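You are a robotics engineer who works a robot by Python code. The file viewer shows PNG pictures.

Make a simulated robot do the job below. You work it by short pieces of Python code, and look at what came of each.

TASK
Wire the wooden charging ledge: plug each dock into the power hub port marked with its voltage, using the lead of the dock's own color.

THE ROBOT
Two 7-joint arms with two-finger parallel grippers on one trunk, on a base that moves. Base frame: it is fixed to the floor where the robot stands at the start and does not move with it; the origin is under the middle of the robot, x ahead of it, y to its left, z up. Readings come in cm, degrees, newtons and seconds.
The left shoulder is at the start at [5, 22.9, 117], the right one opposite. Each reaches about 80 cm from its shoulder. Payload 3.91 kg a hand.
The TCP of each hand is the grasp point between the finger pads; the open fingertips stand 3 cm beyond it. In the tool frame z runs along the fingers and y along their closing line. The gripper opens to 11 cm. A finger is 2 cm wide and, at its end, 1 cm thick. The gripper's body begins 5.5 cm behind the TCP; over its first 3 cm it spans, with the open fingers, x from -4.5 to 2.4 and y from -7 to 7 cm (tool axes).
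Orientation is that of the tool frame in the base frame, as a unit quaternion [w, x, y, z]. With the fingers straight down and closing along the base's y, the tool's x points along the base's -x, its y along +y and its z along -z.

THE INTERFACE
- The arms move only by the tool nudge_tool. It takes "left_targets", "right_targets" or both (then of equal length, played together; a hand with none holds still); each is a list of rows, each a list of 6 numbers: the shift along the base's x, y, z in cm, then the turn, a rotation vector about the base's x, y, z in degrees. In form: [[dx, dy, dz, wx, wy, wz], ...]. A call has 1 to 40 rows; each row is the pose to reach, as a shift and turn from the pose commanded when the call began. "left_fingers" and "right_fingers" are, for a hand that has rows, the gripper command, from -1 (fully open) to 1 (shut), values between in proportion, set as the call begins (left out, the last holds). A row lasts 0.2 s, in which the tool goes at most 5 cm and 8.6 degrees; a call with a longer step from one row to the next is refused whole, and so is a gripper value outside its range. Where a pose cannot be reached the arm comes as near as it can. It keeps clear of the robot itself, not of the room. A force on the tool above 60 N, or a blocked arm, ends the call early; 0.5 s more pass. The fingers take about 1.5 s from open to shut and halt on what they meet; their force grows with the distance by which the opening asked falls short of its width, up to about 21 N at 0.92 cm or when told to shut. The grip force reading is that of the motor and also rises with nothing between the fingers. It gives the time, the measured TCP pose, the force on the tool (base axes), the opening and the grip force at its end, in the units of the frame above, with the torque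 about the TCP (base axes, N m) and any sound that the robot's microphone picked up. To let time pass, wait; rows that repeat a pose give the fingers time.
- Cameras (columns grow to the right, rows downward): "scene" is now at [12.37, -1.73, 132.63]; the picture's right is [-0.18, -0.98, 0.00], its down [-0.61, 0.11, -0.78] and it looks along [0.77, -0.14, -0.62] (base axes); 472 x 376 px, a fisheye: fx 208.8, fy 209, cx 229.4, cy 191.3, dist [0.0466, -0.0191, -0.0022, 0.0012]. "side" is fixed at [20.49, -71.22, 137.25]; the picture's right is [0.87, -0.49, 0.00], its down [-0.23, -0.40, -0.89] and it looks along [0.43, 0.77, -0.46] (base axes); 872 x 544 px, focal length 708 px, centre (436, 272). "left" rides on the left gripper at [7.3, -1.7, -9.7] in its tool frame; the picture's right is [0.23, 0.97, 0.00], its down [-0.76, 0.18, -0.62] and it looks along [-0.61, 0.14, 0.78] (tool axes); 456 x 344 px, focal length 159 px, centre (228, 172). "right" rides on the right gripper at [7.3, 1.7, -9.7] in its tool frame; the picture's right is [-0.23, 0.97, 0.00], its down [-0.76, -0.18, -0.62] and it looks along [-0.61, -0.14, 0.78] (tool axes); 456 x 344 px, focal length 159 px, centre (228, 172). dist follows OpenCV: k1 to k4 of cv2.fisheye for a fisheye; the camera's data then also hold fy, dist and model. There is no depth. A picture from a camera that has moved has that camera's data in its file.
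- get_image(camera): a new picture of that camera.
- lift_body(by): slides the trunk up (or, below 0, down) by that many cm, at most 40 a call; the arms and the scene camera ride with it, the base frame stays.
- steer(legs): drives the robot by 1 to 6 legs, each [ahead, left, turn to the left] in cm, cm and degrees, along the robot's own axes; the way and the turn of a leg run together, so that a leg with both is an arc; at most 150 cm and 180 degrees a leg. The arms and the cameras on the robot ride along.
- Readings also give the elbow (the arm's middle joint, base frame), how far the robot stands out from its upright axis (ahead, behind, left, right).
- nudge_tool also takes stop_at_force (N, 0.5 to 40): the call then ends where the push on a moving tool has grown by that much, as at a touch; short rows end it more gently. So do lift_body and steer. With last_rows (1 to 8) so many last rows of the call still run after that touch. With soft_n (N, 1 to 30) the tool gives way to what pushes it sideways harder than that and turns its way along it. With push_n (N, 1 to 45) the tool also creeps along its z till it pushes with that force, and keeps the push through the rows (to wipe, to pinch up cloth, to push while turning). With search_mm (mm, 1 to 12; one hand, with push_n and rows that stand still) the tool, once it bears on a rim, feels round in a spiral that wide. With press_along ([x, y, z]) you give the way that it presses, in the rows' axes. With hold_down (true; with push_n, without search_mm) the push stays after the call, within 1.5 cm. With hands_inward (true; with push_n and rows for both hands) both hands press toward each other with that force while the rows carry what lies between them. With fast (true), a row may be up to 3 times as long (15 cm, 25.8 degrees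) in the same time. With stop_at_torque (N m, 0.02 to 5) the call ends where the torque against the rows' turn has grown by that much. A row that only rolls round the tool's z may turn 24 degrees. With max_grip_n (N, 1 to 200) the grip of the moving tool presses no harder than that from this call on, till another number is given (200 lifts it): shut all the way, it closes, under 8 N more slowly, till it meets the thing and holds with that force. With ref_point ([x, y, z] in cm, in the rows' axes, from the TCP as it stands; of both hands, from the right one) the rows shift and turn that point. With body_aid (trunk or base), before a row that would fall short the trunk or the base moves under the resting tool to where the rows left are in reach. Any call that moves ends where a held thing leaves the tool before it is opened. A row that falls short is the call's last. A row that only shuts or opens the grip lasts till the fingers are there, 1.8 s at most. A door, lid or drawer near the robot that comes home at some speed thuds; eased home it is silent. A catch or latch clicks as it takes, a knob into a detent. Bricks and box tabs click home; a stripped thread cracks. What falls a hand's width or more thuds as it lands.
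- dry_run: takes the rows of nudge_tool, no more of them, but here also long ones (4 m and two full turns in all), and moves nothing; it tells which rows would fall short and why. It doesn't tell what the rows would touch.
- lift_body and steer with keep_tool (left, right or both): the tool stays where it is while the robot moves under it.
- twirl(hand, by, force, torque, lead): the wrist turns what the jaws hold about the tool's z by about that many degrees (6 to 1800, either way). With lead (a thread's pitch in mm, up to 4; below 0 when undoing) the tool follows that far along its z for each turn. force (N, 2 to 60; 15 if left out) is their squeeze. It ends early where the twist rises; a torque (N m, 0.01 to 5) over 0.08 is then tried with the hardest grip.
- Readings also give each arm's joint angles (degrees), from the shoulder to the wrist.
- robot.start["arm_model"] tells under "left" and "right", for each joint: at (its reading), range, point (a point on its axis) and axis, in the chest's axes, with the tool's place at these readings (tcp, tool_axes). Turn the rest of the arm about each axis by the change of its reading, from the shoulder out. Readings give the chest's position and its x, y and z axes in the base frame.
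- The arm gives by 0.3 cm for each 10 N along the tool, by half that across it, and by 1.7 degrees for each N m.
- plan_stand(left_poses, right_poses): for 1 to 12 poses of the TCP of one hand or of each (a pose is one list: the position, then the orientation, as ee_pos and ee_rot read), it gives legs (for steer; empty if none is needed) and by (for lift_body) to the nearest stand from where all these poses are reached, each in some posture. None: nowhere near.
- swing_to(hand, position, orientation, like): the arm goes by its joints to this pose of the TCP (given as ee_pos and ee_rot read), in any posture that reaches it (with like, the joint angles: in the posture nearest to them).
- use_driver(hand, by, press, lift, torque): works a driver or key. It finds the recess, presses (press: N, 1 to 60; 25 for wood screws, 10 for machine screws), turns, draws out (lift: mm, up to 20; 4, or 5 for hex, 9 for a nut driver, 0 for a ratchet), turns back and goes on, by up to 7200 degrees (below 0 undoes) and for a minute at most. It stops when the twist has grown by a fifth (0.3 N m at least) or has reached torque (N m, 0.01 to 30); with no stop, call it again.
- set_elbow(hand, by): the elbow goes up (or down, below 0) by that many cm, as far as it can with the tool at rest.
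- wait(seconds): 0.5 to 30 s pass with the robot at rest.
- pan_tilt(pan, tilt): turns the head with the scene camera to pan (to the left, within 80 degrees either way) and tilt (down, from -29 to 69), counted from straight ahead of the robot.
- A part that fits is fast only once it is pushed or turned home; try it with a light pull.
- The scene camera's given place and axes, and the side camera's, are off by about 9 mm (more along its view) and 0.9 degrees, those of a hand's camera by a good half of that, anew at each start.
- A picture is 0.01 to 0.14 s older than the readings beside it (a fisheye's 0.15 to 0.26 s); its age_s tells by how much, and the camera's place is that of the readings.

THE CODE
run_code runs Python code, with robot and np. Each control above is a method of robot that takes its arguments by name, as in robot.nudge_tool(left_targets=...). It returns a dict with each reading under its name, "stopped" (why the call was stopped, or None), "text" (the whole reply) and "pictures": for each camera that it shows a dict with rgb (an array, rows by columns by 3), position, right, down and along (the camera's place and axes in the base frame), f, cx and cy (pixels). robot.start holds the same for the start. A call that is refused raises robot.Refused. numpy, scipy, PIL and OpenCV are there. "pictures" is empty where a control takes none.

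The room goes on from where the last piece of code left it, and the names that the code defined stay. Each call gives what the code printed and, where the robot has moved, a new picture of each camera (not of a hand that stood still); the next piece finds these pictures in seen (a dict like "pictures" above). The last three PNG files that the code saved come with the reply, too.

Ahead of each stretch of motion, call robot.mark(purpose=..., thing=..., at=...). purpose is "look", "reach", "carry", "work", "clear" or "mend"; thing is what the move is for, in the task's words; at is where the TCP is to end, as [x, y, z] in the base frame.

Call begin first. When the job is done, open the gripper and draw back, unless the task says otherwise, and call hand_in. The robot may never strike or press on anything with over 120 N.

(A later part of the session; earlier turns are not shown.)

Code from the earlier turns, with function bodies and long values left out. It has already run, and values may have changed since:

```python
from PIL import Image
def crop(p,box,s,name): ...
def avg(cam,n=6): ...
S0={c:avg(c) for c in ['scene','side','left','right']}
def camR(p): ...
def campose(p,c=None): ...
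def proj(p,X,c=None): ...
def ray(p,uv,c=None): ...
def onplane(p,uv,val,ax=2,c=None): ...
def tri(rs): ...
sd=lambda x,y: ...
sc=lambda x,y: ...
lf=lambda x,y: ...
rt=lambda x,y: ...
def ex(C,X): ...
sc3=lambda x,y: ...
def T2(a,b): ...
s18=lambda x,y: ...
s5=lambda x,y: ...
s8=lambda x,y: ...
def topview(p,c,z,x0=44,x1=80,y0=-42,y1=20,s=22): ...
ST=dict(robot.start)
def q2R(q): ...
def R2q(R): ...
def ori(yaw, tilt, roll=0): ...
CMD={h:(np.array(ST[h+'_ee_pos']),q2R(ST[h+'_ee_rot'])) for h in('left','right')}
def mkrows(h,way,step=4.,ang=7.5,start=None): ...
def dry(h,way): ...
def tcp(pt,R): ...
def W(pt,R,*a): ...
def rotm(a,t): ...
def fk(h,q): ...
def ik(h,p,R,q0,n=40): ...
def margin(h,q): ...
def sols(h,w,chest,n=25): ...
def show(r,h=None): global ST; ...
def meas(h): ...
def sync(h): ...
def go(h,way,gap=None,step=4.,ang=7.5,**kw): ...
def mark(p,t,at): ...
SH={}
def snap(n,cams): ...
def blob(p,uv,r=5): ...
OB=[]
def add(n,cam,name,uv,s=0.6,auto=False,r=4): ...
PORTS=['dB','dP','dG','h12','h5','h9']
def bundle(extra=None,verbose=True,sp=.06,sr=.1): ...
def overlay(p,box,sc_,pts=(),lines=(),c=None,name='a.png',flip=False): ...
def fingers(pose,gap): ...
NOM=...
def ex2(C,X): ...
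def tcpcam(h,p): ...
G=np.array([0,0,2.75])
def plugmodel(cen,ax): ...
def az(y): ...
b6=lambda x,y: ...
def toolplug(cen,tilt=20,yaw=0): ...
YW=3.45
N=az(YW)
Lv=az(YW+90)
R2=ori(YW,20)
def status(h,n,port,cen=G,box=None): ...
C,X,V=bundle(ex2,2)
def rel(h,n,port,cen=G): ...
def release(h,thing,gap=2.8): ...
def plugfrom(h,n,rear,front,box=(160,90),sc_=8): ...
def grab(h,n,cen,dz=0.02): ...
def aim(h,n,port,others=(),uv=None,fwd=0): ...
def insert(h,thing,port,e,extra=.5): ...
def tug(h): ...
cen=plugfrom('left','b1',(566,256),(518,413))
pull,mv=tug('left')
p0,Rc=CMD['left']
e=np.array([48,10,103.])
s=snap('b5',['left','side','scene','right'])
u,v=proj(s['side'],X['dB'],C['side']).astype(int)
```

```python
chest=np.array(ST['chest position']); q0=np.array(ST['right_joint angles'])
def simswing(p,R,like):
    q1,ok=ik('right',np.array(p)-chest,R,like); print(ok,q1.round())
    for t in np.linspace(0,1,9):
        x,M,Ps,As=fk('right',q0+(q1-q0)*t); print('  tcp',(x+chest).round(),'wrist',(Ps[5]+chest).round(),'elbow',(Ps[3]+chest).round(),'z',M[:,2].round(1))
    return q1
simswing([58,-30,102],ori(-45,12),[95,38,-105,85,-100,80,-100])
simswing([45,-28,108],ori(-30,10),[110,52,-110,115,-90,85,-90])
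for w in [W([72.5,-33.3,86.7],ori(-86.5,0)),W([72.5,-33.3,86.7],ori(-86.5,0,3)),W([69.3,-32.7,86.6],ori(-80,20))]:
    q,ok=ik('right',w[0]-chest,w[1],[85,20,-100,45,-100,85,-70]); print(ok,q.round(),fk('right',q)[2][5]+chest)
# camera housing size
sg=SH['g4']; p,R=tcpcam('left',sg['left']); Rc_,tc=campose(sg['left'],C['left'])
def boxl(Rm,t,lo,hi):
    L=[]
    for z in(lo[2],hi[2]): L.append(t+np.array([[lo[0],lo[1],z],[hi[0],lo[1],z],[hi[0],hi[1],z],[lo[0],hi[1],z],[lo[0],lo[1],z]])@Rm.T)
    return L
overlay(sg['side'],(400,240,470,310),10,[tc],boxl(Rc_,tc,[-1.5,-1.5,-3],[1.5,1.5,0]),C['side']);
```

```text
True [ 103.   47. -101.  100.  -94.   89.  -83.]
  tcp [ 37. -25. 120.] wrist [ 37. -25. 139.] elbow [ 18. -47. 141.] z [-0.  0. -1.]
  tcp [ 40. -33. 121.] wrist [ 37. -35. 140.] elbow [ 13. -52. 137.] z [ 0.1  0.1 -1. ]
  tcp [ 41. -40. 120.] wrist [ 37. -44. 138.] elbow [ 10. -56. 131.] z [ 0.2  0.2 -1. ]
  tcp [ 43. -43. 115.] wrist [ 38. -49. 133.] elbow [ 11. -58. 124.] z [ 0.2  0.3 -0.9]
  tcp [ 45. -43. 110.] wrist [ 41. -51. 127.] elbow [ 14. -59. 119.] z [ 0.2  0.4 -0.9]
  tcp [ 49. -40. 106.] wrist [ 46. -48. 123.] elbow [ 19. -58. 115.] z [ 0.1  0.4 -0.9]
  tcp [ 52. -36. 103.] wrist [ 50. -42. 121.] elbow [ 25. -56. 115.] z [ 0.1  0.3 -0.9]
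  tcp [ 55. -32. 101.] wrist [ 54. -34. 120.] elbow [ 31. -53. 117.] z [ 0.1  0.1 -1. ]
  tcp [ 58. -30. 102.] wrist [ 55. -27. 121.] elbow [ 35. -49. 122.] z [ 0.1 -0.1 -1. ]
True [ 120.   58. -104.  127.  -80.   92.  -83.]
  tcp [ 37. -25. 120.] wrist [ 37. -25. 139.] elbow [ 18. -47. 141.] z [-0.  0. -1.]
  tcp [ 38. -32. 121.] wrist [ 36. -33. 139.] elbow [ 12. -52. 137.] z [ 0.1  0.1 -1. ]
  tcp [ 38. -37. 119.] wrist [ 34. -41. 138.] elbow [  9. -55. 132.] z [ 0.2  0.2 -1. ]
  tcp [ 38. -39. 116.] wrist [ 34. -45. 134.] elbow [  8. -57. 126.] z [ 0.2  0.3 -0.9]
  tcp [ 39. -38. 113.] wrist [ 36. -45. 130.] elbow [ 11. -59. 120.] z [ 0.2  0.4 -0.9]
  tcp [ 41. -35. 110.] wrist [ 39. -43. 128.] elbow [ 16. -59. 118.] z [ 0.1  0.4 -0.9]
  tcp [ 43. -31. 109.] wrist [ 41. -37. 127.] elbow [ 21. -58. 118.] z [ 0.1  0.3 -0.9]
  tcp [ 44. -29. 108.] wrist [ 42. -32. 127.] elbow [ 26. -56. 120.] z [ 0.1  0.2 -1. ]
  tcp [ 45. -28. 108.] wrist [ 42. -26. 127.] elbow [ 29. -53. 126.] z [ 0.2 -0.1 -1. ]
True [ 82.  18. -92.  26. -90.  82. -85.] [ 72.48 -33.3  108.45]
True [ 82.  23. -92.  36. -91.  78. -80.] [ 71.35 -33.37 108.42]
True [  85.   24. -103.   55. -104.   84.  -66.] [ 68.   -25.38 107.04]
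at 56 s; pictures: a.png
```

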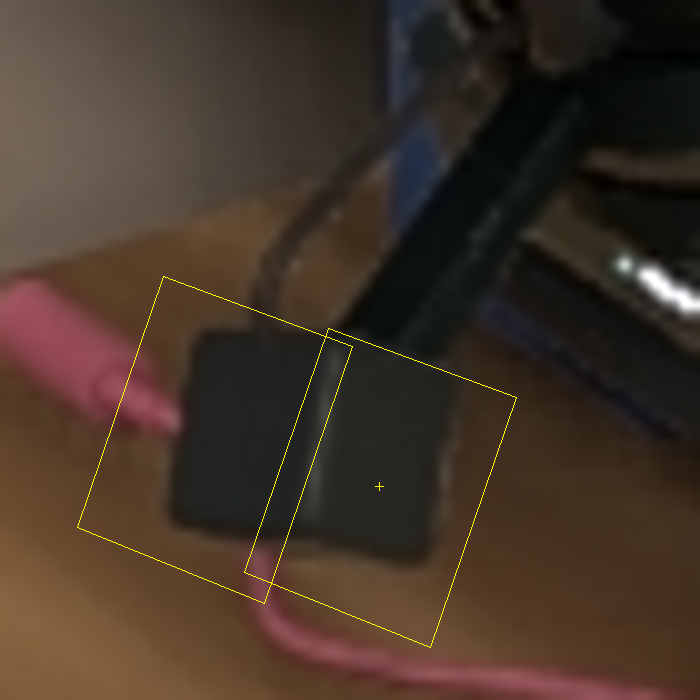

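```python
tb=onplane(S0['scene'],sc3(1088,572),85,2,C['scene']); print('toothbrush',tb); assert tb[1]<-62
mark('reach','green lead, plug for the hub',[72.4,-33.4,89.5])
Rs=ori(-45,12)
r=robot.swing_to(hand='right',position=[59,-30,102],orientation=[float(v) for v in R2q(Rs)],like=[98,45,-98,97,-98,90,-83]); show(r,'right')
CMD['right']=(np.array([59,-30,102.]),Rs)
s=snap('r1',['right','side','scene'])
overlay(s['right'],(0,0,456,344),3,[X[k] for k in['h12','h5','h9']],[],C['right']);
```

```text
toothbrush [ 60.29 -65.27  85.  ]
time_s: 60.8
right_ee_pos: [59.02, -30.05, 101.97]
right_ee_rot: [0.096, 0.38, 0.919, -0.039]
right_wrist_force: [1.0, 0.2, 0.0]
right_wrist_torque: [0.02, 0.01, 0.0]
right_finger_gap: 11.0
right_finger_force: 0.0
right_joint angles: [97.9, 46.7, -94.1, 97.0, -96.3, 91.9, -85.2]
right_elbow: [35.33, -48.88, 119.88]
robot x, y, heading: [7.94, -4.8, 0.4]
chest position: [8.01, -5.02, 117.03]
at 61 s; pictures: scene, right, side, a.png
```

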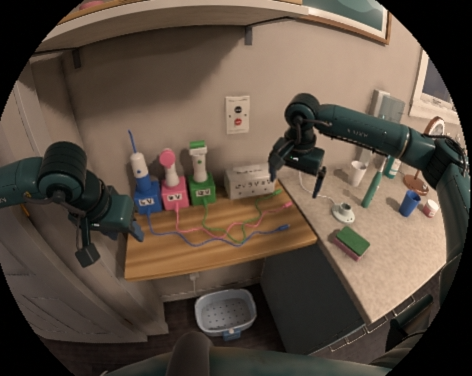

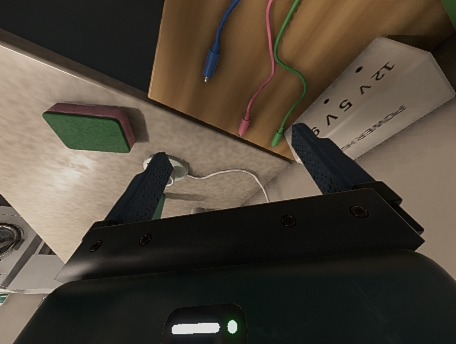

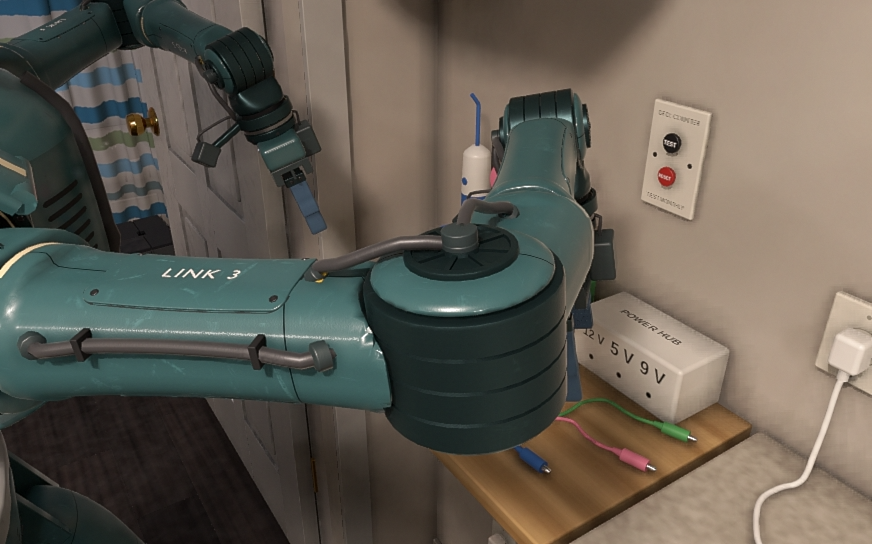

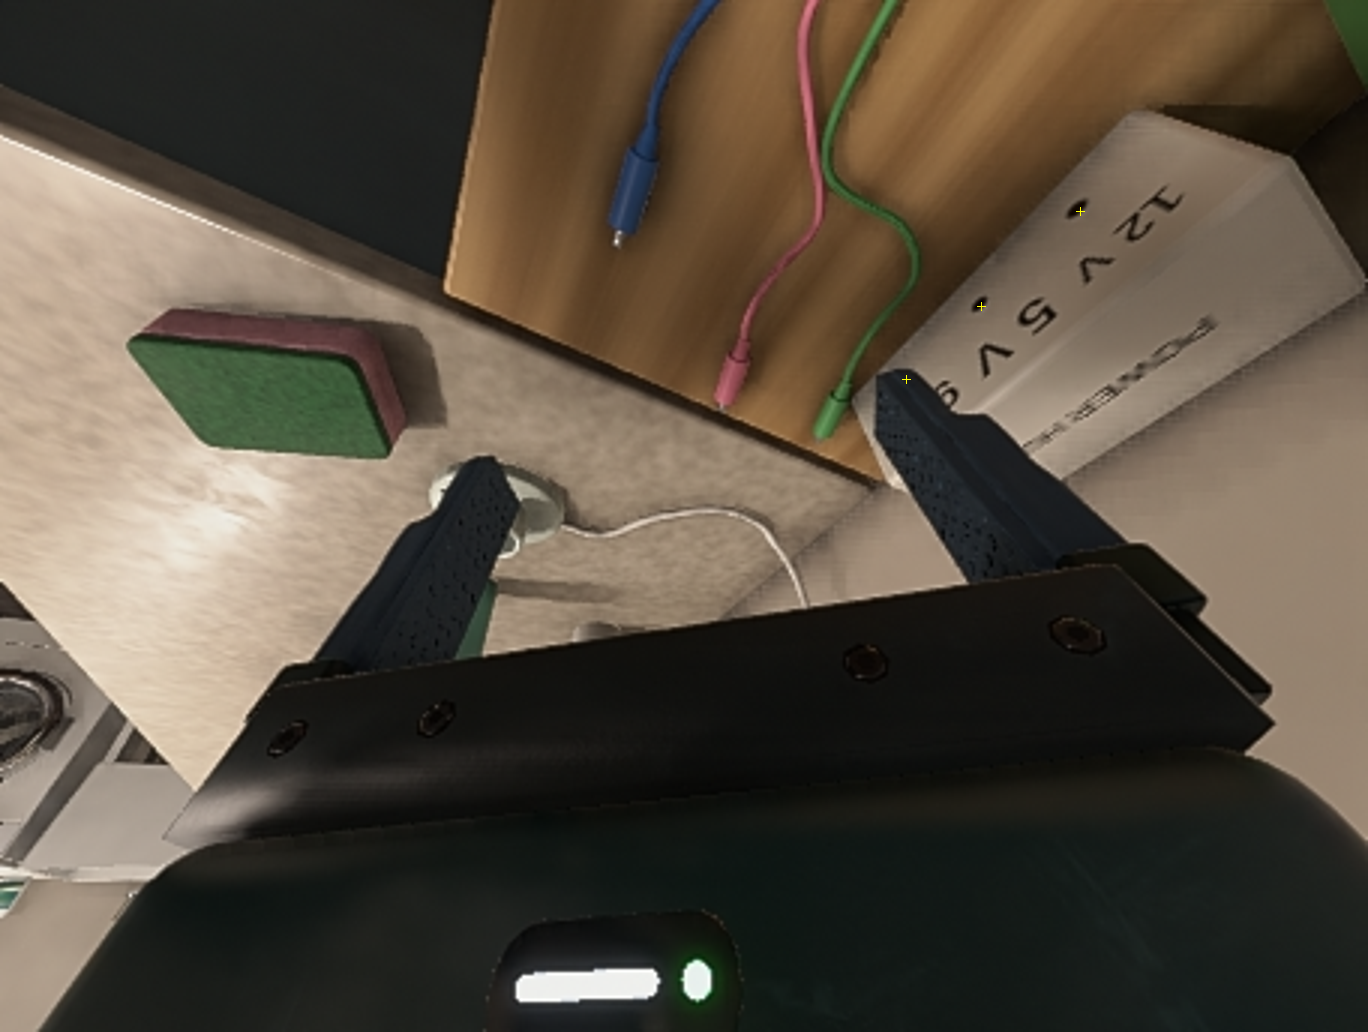

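```python
for k in['h12','h5']: add('r1','right',k,proj(s['right'],X[k],C['right']),auto=True,r=6)
for k,w,uv in[('gR2',(72.5,-32.75),(832,418)),('pR2',(65.6,-33.8),(733,381)),('bR2',(56.58,-28.8),(633,192))]:
    add('b5','side',k,proj(SH['b5']['side'],[*w,86.6],C['side']),.5); add('r1','right',k,np.array(uv)/3,.6)
add('r1','right','cFR',(445/3,292/3),2)
def ex3(C,X): return np.r_[ex2(C,X),[(X[k][2]-86.6)/.05 for k in['gR2','pR2','bR2','gL']]]
C,X,V=bundle(ex3,0); print(C['right'],V['r1','right'],{k:X[k] for k in PORTS+['gR2','pR2','bR2']})
for roll in(0,3):
    Ru=ori(-86.5,0,roll); Rg=ori(-80,20)
    way=[W([71,-35,95],Ru),W([72.6,-33.4,86.8],Ru),W([69.4,-33.4,86.8],Ru),W([69.4,-32.7,86.6],Rg),W([68,-31,91],Rg),W([65,-24,92],ori(-40,20)),W(X['h12']-4*N,R2),W(X['h12']-.9*N,R2),
      W(X['h12']-4*N+[0,0,3],R2),W(X['pR2']+[0,0,2],ori(-70,20)),W(X['pR2'],ori(-70,20)),W(X['h9']-4*N,R2),W(X['h9']-.9*N,R2),W(X['bR2']+[0,0,2],ori(-80,20)),W(X['h5']-4*N,R2),W(X['h5']-.9*N,R2)]
    dry('right',way)
```

```text
[-0.07 -0.03  0.46 -0.1   0.51 -0.01] [ 0.01  0.02 -0.01  0.    0.01  0.05] {'dB': array([70.32, 10.77, 88.3 ]), 'dP': array([70.87,  1.78, 88.29]), 'dG': array([71.42, -7.22, 88.3 ]), 'h12': array([ 72.12, -19.23,  88.31]), 'h5': array([ 72.39, -23.71,  88.3 ]), 'h9': array([ 72.67, -28.19,  88.31]), 'gR2': array([ 72.46, -32.75,  86.61]), 'pR2': array([ 65.6 , -33.78,  86.61]), 'bR2': array([ 56.61, -28.71,  86.58])}
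every row is in reach
every row is in reach
at 61 s; pictures: scene, side
```

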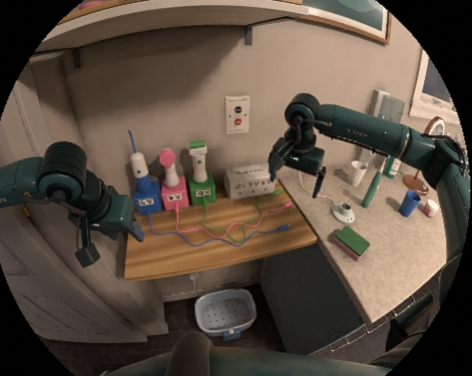

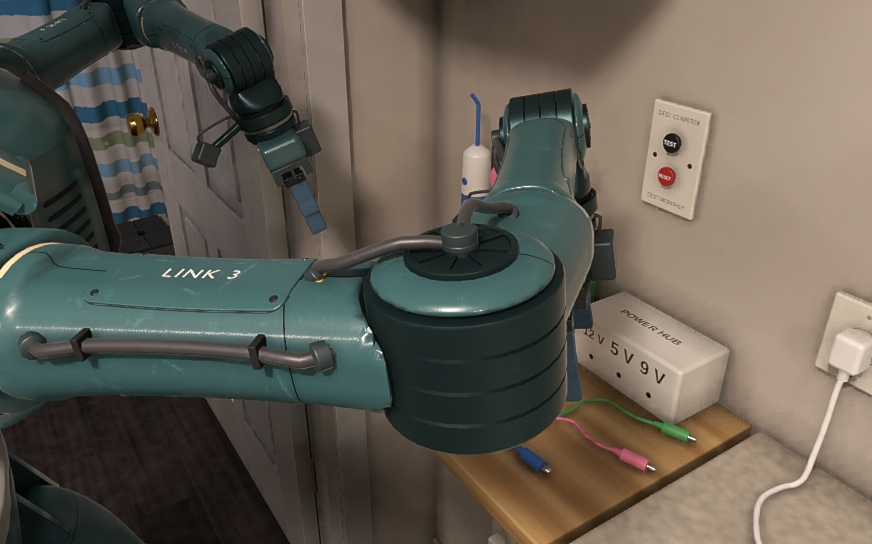

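```python
Ru=ori(-86.5,0,1.5)
r=go('right',[W([68.5,-34.5,94],ori(-83,2,1.5)),W([72.2,-33.8,91],Ru,2),W([72.6,-33.5,89],Ru,1)],gap=2.8,step=3,ang=7)
s=snap('r2',['right','side','scene'])
p,R=tcpcam('right',s['right']); print(p+R.apply(G))
hc=X['h5']-7.75*Lv
hub=[np.array([[*(hc+3*Lv)[:2],86],[*hc[:2],86],[*hc[:2],93.4],[*(hc+7*N)[:2],93.4]])]
overlay(s['right'],(150,50,330,220),7,[X['h9']],plugmodel(X['gR2'],az(-64.5))+hub+fingers((p,R),ST['right_finger_gap']),C['right'])
overlay(s['side'],(630,320,760,460),8,[],hub+fingers((p,R),ST['right_finger_gap']),C['side'],'b.png');
```

```text
time_s: 63.7
right_ee_pos: [72.49, -33.61, 91.74]
right_ee_rot: [0.009, 0.684, 0.729, 0.008]
right_wrist_force: [0.8, -0.5, -0.1]
right_wrist_torque: [-0.04, -0.01, -0.03]
right_finger_gap: 2.8
right_finger_force: 0.0
right_joint angles: [84.4, 21.3, -91.2, 32.1, -90.4, 82.5, -82.8]
right_elbow: [42.25, -37.61, 114.06]
right joints allow a turn about the tool's z of: [250.0, -90.0]
robot x, y, heading: [7.94, -4.8, 0.4]
chest position: [8.01, -5.01, 117.03]
err [-0.04 -0.11 -0.01] [-0.13  0.12  0.15]
[ 72.68 -33.66  88.98]
at 64 s; pictures: scene, right, side, a.png, b.png
```

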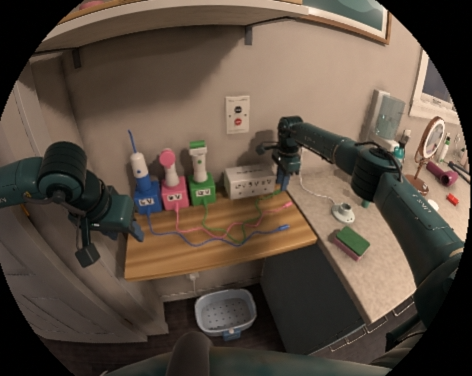

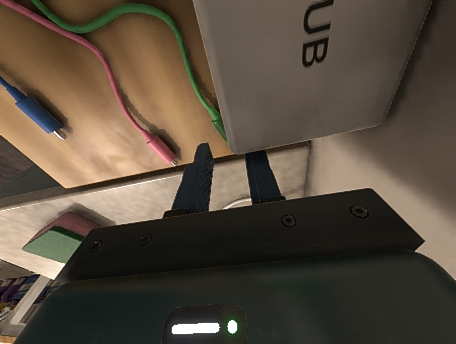

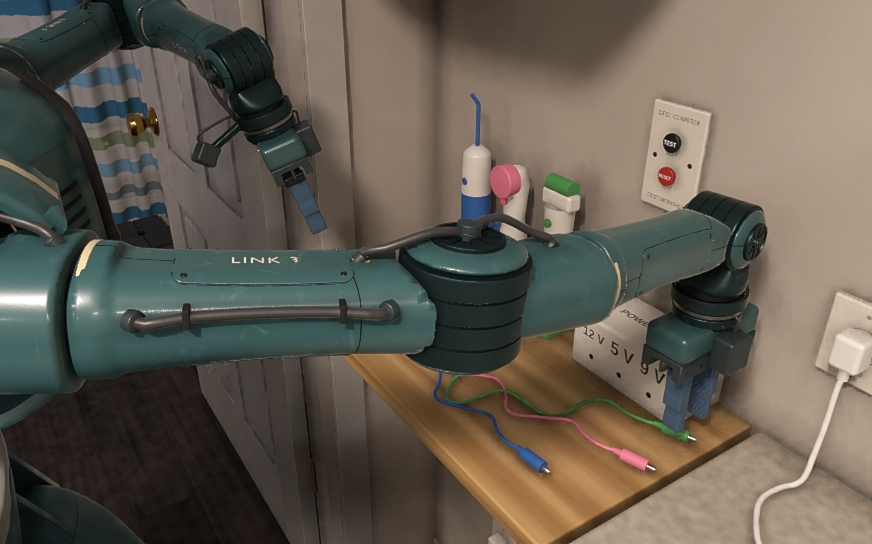

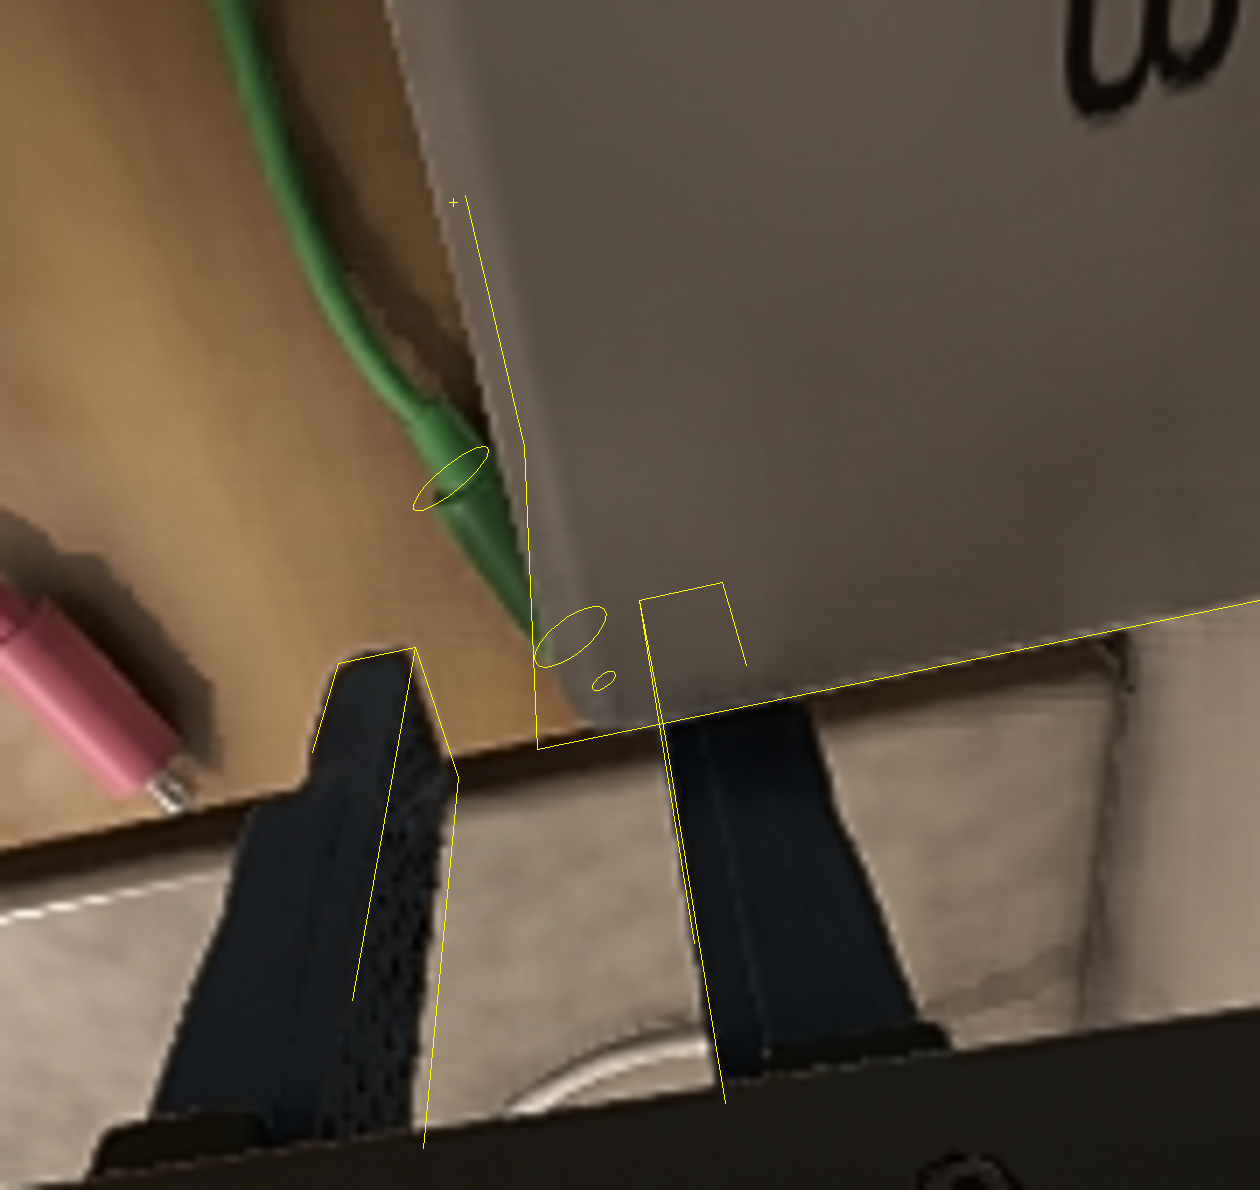

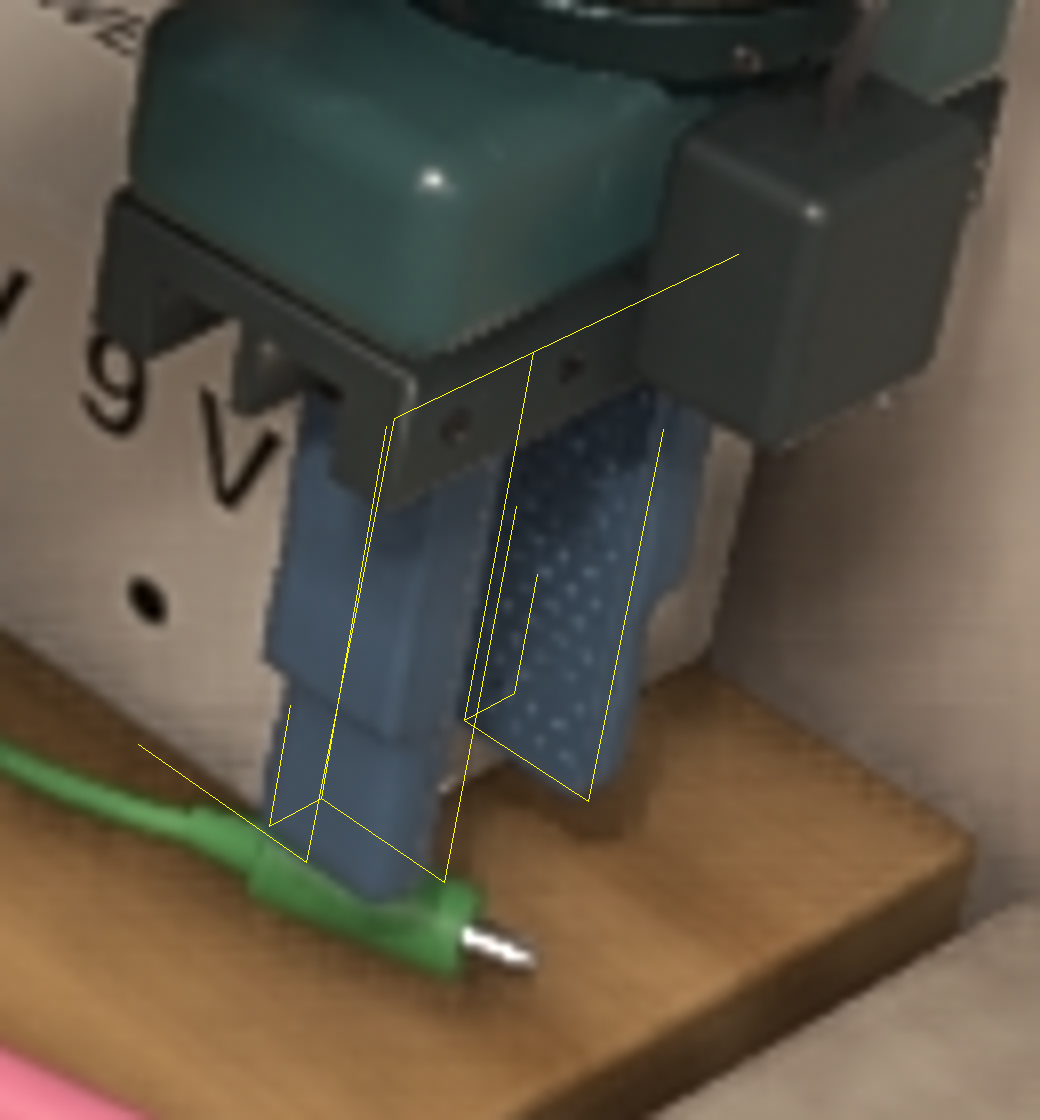

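```python
r=go('right',[W([72.6,-33.15,86.55],Ru,.5)],stop_at_force=3)
assert not r['stopped']
mark('work','green lead, slide its plug clear of the hub corner',tcp([69.7,-33.1,86.5],Ru))
r=go('right',[W([69.7,-33.1,86.5],Ru,.45)],gap=2.1,stop_at_force=3)
s=snap('r3',['right','side'])
p,R=tcpcam('right',s['right']); print(p+R.apply(G))
overlay(s['right'],(160,90,300,210),8,[X['h9']],plugmodel(np.array([69.9,-32.75,86.6]),az(-86.5)),C['right']);
```

```text
time_s: 65.1
right_ee_pos: [72.56, -33.26, 89.35]
right_ee_rot: [0.01, 0.684, 0.729, 0.008]
right_wrist_force: [0.0, -0.1, -0.2]
right_wrist_torque: [-0.02, -0.01, 0.02]
right_finger_gap: 2.8
right_finger_force: 0.0
right_joint angles: [82.0, 19.6, -91.3, 29.5, -90.5, 80.1, -83.6]
right_elbow: [42.4, -36.32, 112.48]
right joints allow a turn about the tool's z of: [250.0, -90.0]
robot x, y, heading: [7.94, -4.8, 0.4]
chest position: [8.01, -5.01, 117.03]
err [ 0.03 -0.11  0.05] [-0.21  0.03  0.15]
time_s: 66.9
right_ee_pos: [69.56, -33.05, 89.23]
right_ee_rot: [0.011, 0.684, 0.729, 0.008]
right_wrist_force: [0.2, -0.8, 0.1]
right_wrist_torque: [0.02, 0.02, 0.01]
right_finger_gap: 2.1
right_finger_force: 0.0
right_joint angles: [82.1, 29.3, -92.2, 49.1, -91.9, 79.5, -73.5]
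right_elbow: [40.72, -41.4, 113.12]
right joints allow a turn about the tool's z of: [240.0, -90.0]
robot x, y, heading: [7.94, -4.8, 0.4]
chest position: [8.0, -5.02, 117.03]
err [-0.07  0.05 -0.02] [-0.29 -0.05  0.14]
[ 69.67 -33.17  86.4 ]
at 67 s; pictures: scene, right, side, a.png
```

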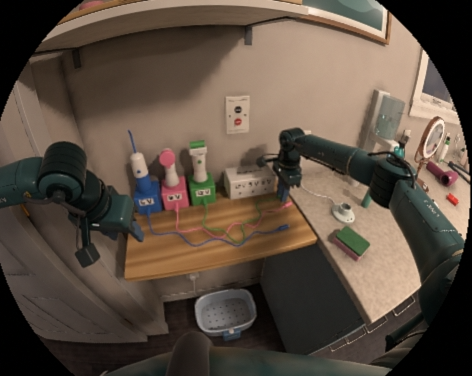

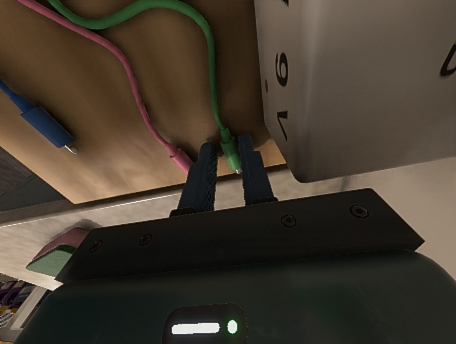

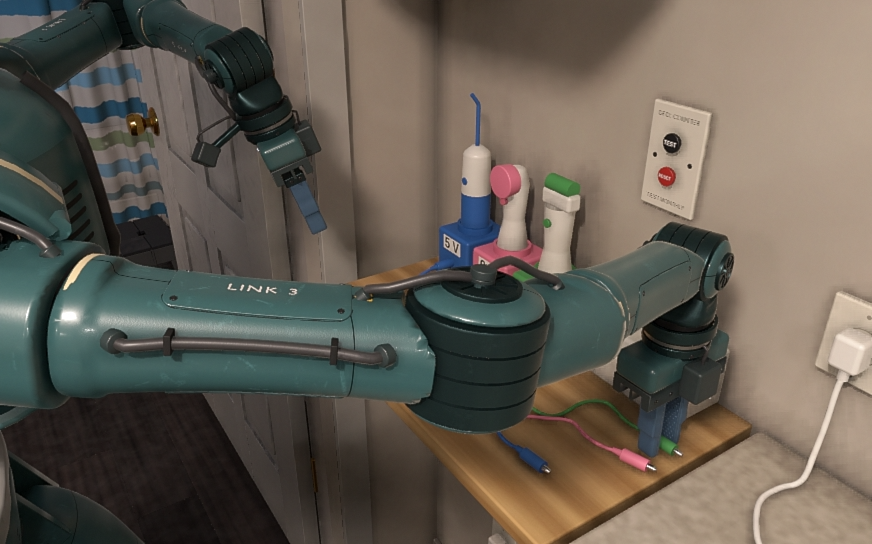

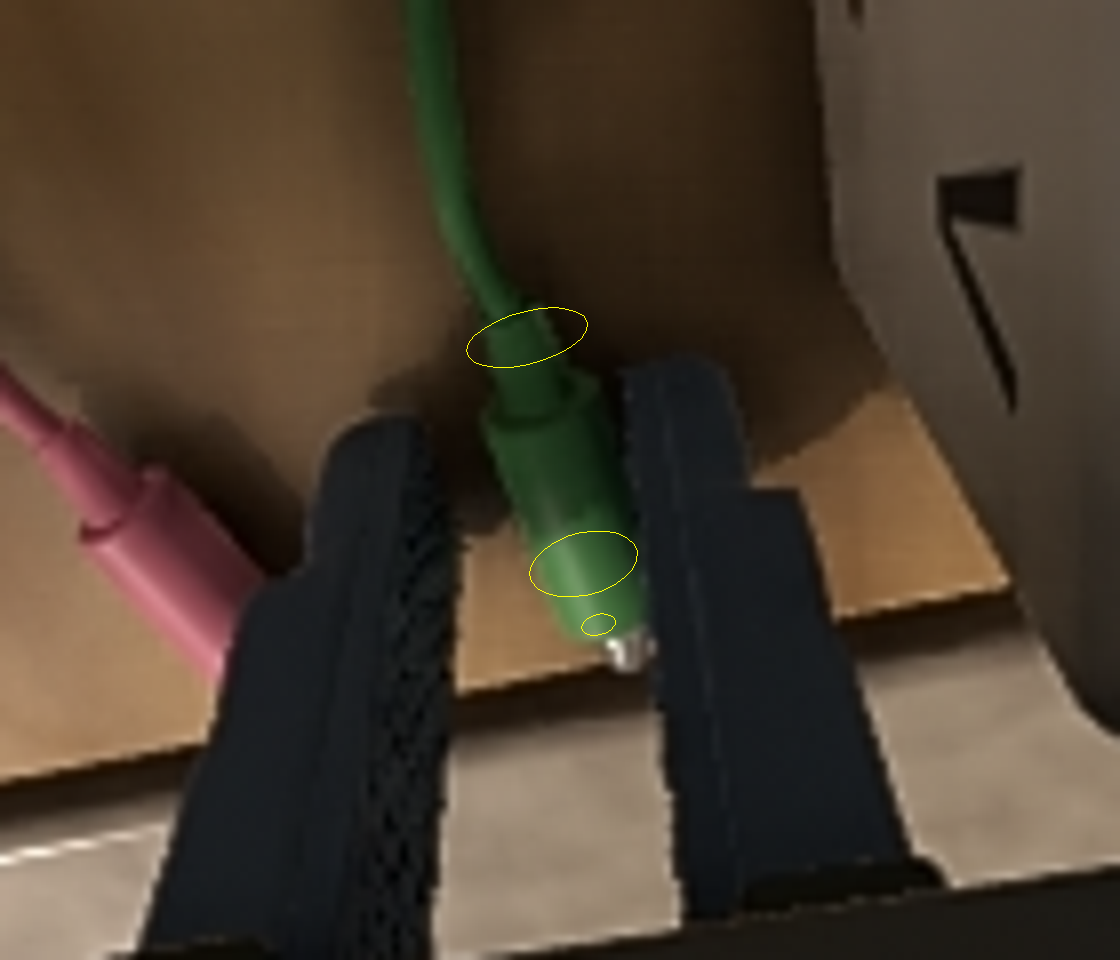

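```python
cen=plugfrom('right','r3',(542,400),(603,607))
mark('reach','green lead, plug for the hub',CMD['right'][0])
r=go('right',[CMD['right']]*3,gap=0)
s=snap('r4',['right','side'])
for n in['r3','r4']: print(tcpcam('right',SH[n]['right'])[0],SH[n]['pose']['right'][0])
overlay(dict(NOM['right'],rgb=s['right']['rgb']),(180,110,280,190),12,[],toolplug([-.2,0,2.6],0),C['right'],'c.png')
R0=ori(YW,0); G0=np.array([-.2,0,2.6])
W0=lambda pt,R,*a:(np.array(pt,float)-R.apply(G0),R)+a
way=[W0([68.9,-32.6,89.5],ori(-83,0),1.5),W0([66,-26,91],ori(-40,0)),W0(X['h12']-5.5*N+[0,-.3,.4],ori(-2,0)),W0(X['h12']-4*N,R0,1)]
dry('right',way+[W0(X['h12']-.8*N,R0,5)]);
```

```text
plug [ 69.99 -33.44  86.6 ] len 2.752940358025077 yaw -84.32339590546646
time_s: 68.0
right_ee_pos: [69.56, -33.06, 89.21]
right_ee_rot: [0.01, 0.685, 0.729, 0.008]
right_wrist_force: [0.2, -0.7, -0.6]
right_mean force: [-0.21, -0.03, 0.26]
right_wrist_torque: [0.03, -0.02, -0.02]
right_finger_gap: 1.18
right_finger_force: 20.7
right_joint angles: [82.1, 29.3, -92.2, 49.0, -91.9, 79.6, -73.6]
right_elbow: [40.72, -41.4, 113.12]
right joints allow a turn about the tool's z of: [240.0, -90.0]
robot x, y, heading: [7.94, -4.8, 0.4]
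chest position: [8.01, -5.01, 117.03]
err [-0.07  0.04 -0.04] [-0.21  0.03  0.06]
[ 69.61 -33.16  89.15] [ 69.56 -33.05  89.23]
[ 69.6  -33.16  89.14] [ 69.56 -33.06  89.21]
every row is in reach
at 68 s; pictures: scene, right, side, c.png
```

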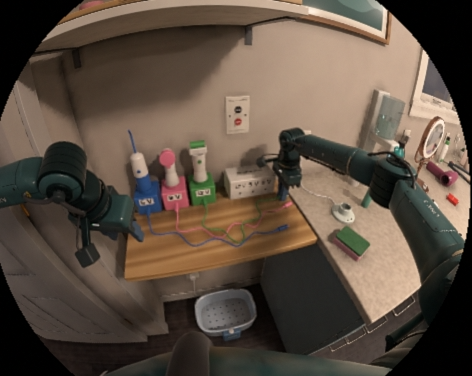

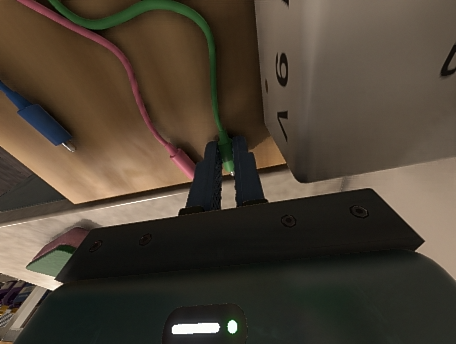

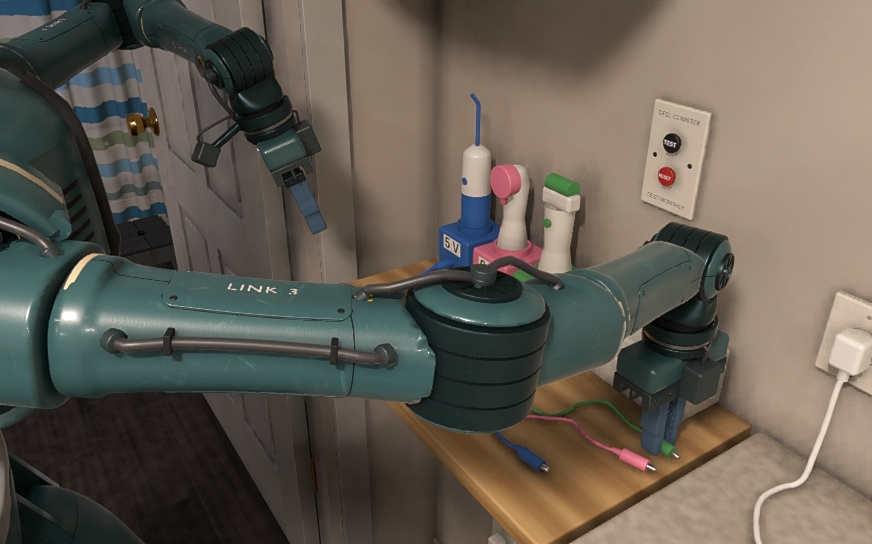

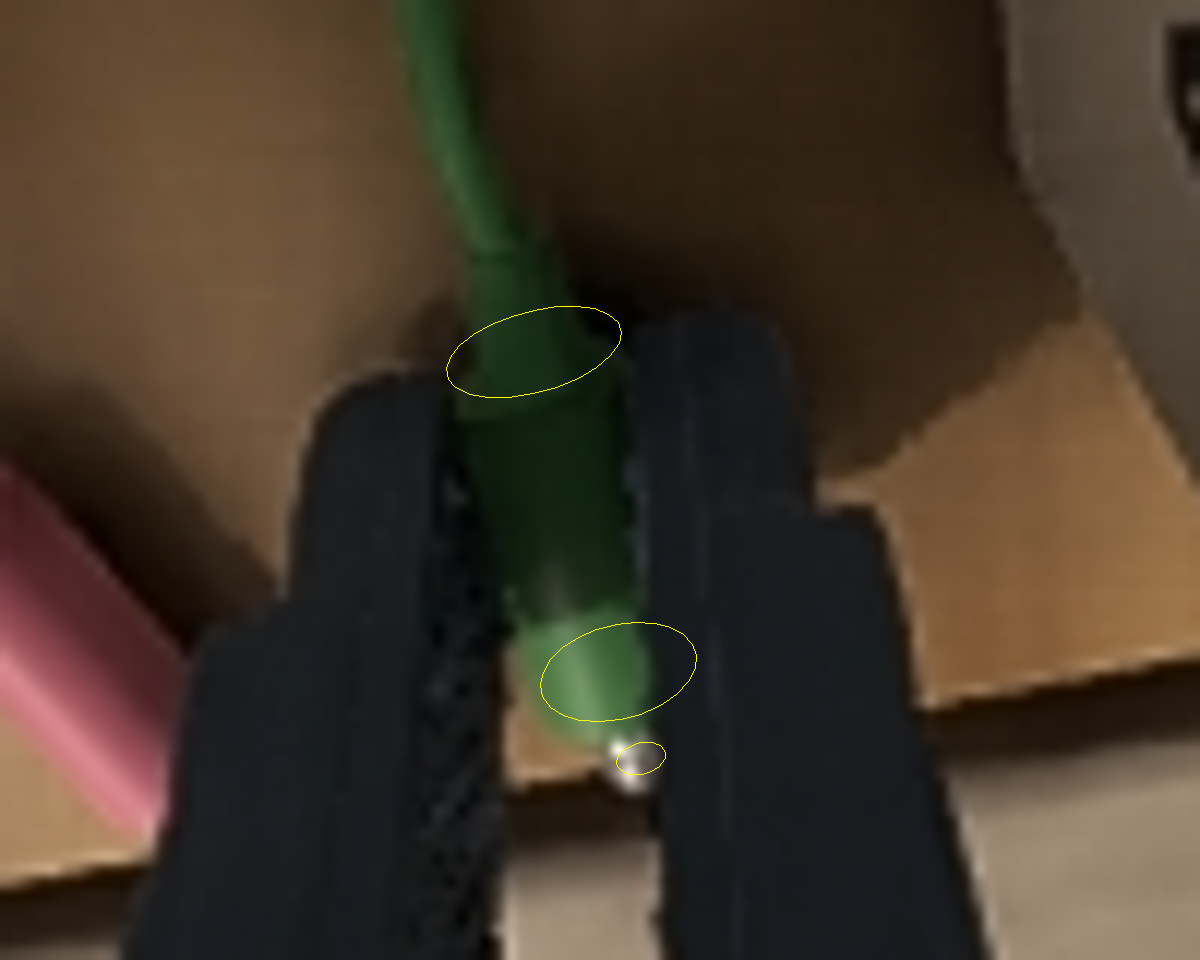

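```python
G0=np.array([-.35,0,2.58])
way=[W0([68.9,-32.8,89.5],ori(-83,0),1.5),W0([66,-26,91],ori(-40,0)),W0(X['h12']-5.5*N+[0,-.3,.4],ori(-2,0)),W0(X['h12']-4*N,R0,1)]
mark('carry','green lead to the hub 12 V port',W0(X['h12']-1.4*N,R0)[0])
r=go('right',way,ang=7)
s=snap('r5',['right','side'])
def view(h,n,port,cen,tilt,name='a.png'):
    s=SH[n]; p,R=tcpcam(h,s[h])
    overlay(s[h],(168,105,288,205),10,[X[port]],[p+R.apply(L) for L in toolplug(cen,tilt)],C[h],name)
    if 'side' in s:
        u,v=proj(s['side'],X[port],C['side']).astype(int)
        overlay(s['side'],(u-70,v-45,u+40,v+45),10,[X[port]],[p+R.apply(L) for L in toolplug(cen,tilt)],C['side'],'b.png')
view('right','r5','h12',G0,0)
```

```text
time_s: 72.1
right_ee_pos: [67.93, -19.47, 90.89]
right_ee_rot: [0.0, -0.03, 1.0, 0.0]
right_wrist_force: [0.0, -0.6, -0.1]
right_wrist_torque: [-0.01, 0.04, 0.01]
right_finger_gap: 1.18
right_finger_force: 20.7
right_joint angles: [84.7, 18.1, -94.1, 54.5, -90.8, 82.5, -146.7]
right_elbow: [42.93, -35.59, 113.96]
right joints allow a turn about the tool's z of: [320.0, -20.0]
robot x, y, heading: [7.94, -4.8, 0.4]
chest position: [7.9, -4.85, 116.75]
err [ 0.15  0.02 -0.  ] [ 0.    0.   -0.01]
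at 72 s; pictures: scene, right, side, a.png, b.png
```

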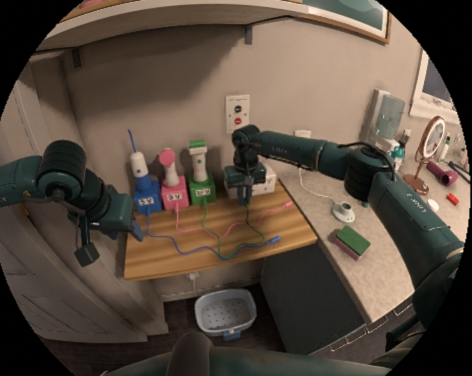

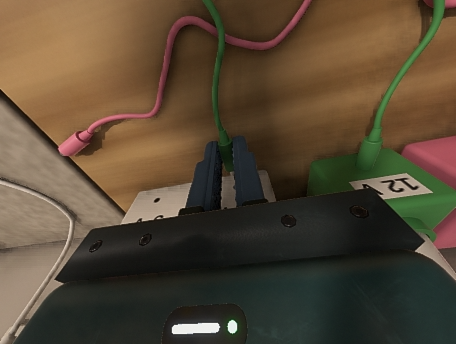

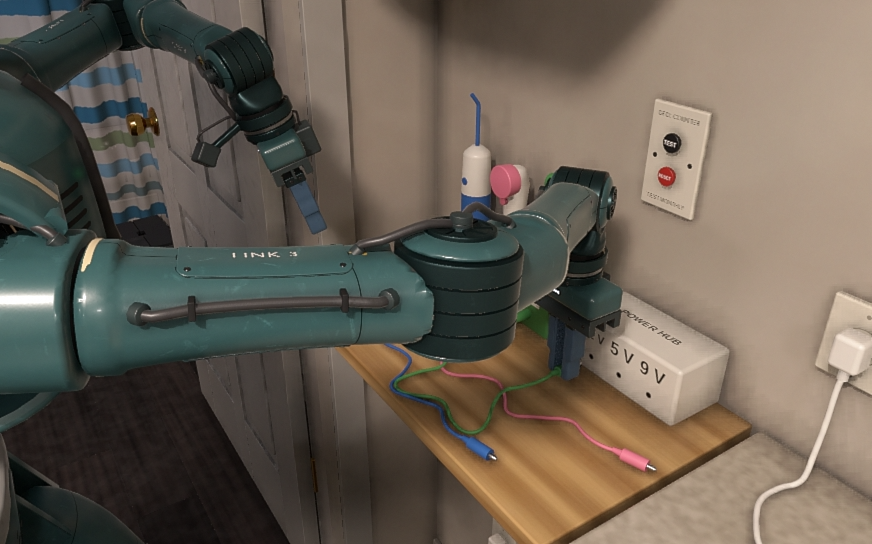

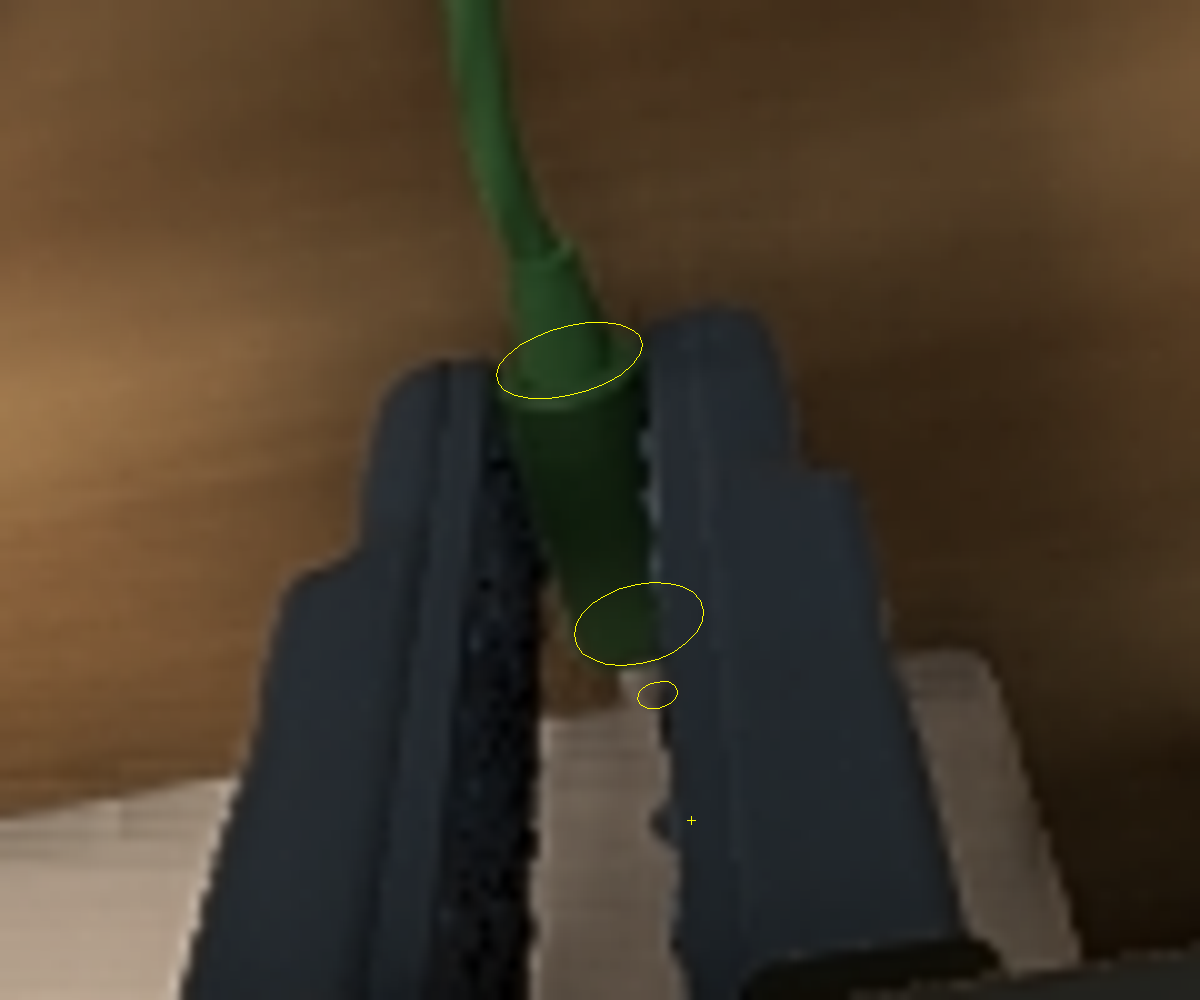

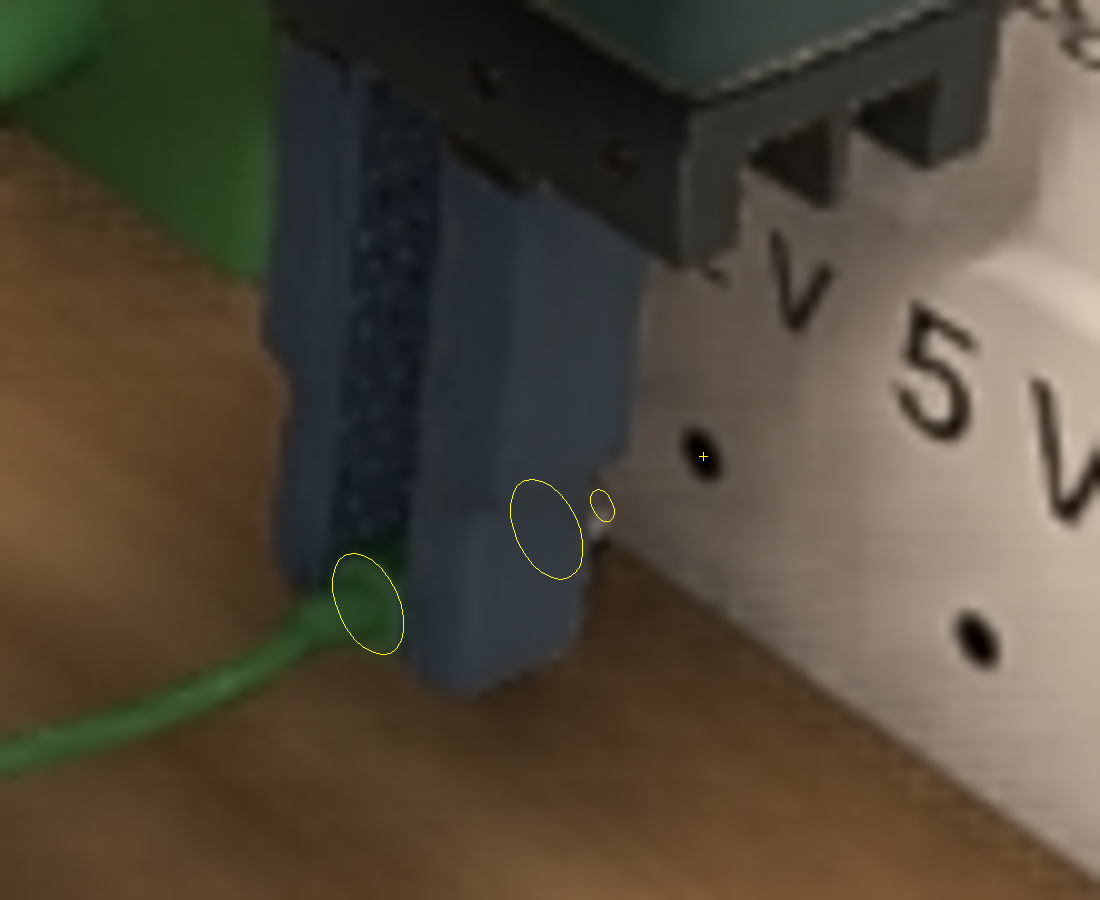

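```python
add('r5','right','h9',proj(s['right'],X['h9'],C['right']),auto=True,r=6)
add('r5','right','h12',(168+67.9,105+82.2),.5)
add('r3','right','h9',proj(SH['r3']['right'],X['h9'],C['right']),auto=True,r=8); print(OB[-1]); OB.pop()
C,X,V=bundle(ex3,0); print(C['right'],V['r5','right'],{k:X[k] for k in PORTS})
def gam(p,g=.55): return dict(p,rgb=(255*(p['rgb']/255.)**g).astype(np.uint8))
crop(gam(s['right']),(215,155,255,195),24,'a.png')
u,v=proj(s['side'],X['h12'],C['side']).astype(int);print(u,v)
crop(gam(s['side']),(u-45,v-10,u+10,v+30),22,'b.png')
```

```text
moved r3 right h9 [-4.48  1.03]
('h9', 'right', 'r3', array([261.57,  86.85]), 0.2)
[-0.05 -0.03  0.45 -0.12  0.46 -0.03] [ 0.04 -0.   -0.01 -0.    0.02 -0.02] {'dB': array([70.32, 10.76, 88.29]), 'dP': array([70.88,  1.76, 88.29]), 'dG': array([71.42, -7.24, 88.29]), 'h12': array([ 72.12, -19.26,  88.31]), 'h5': array([ 72.39, -23.74,  88.3 ]), 'h9': array([ 72.68, -28.21,  88.3 ])}
591 356
at 72 s; pictures: a.png, b.png
```

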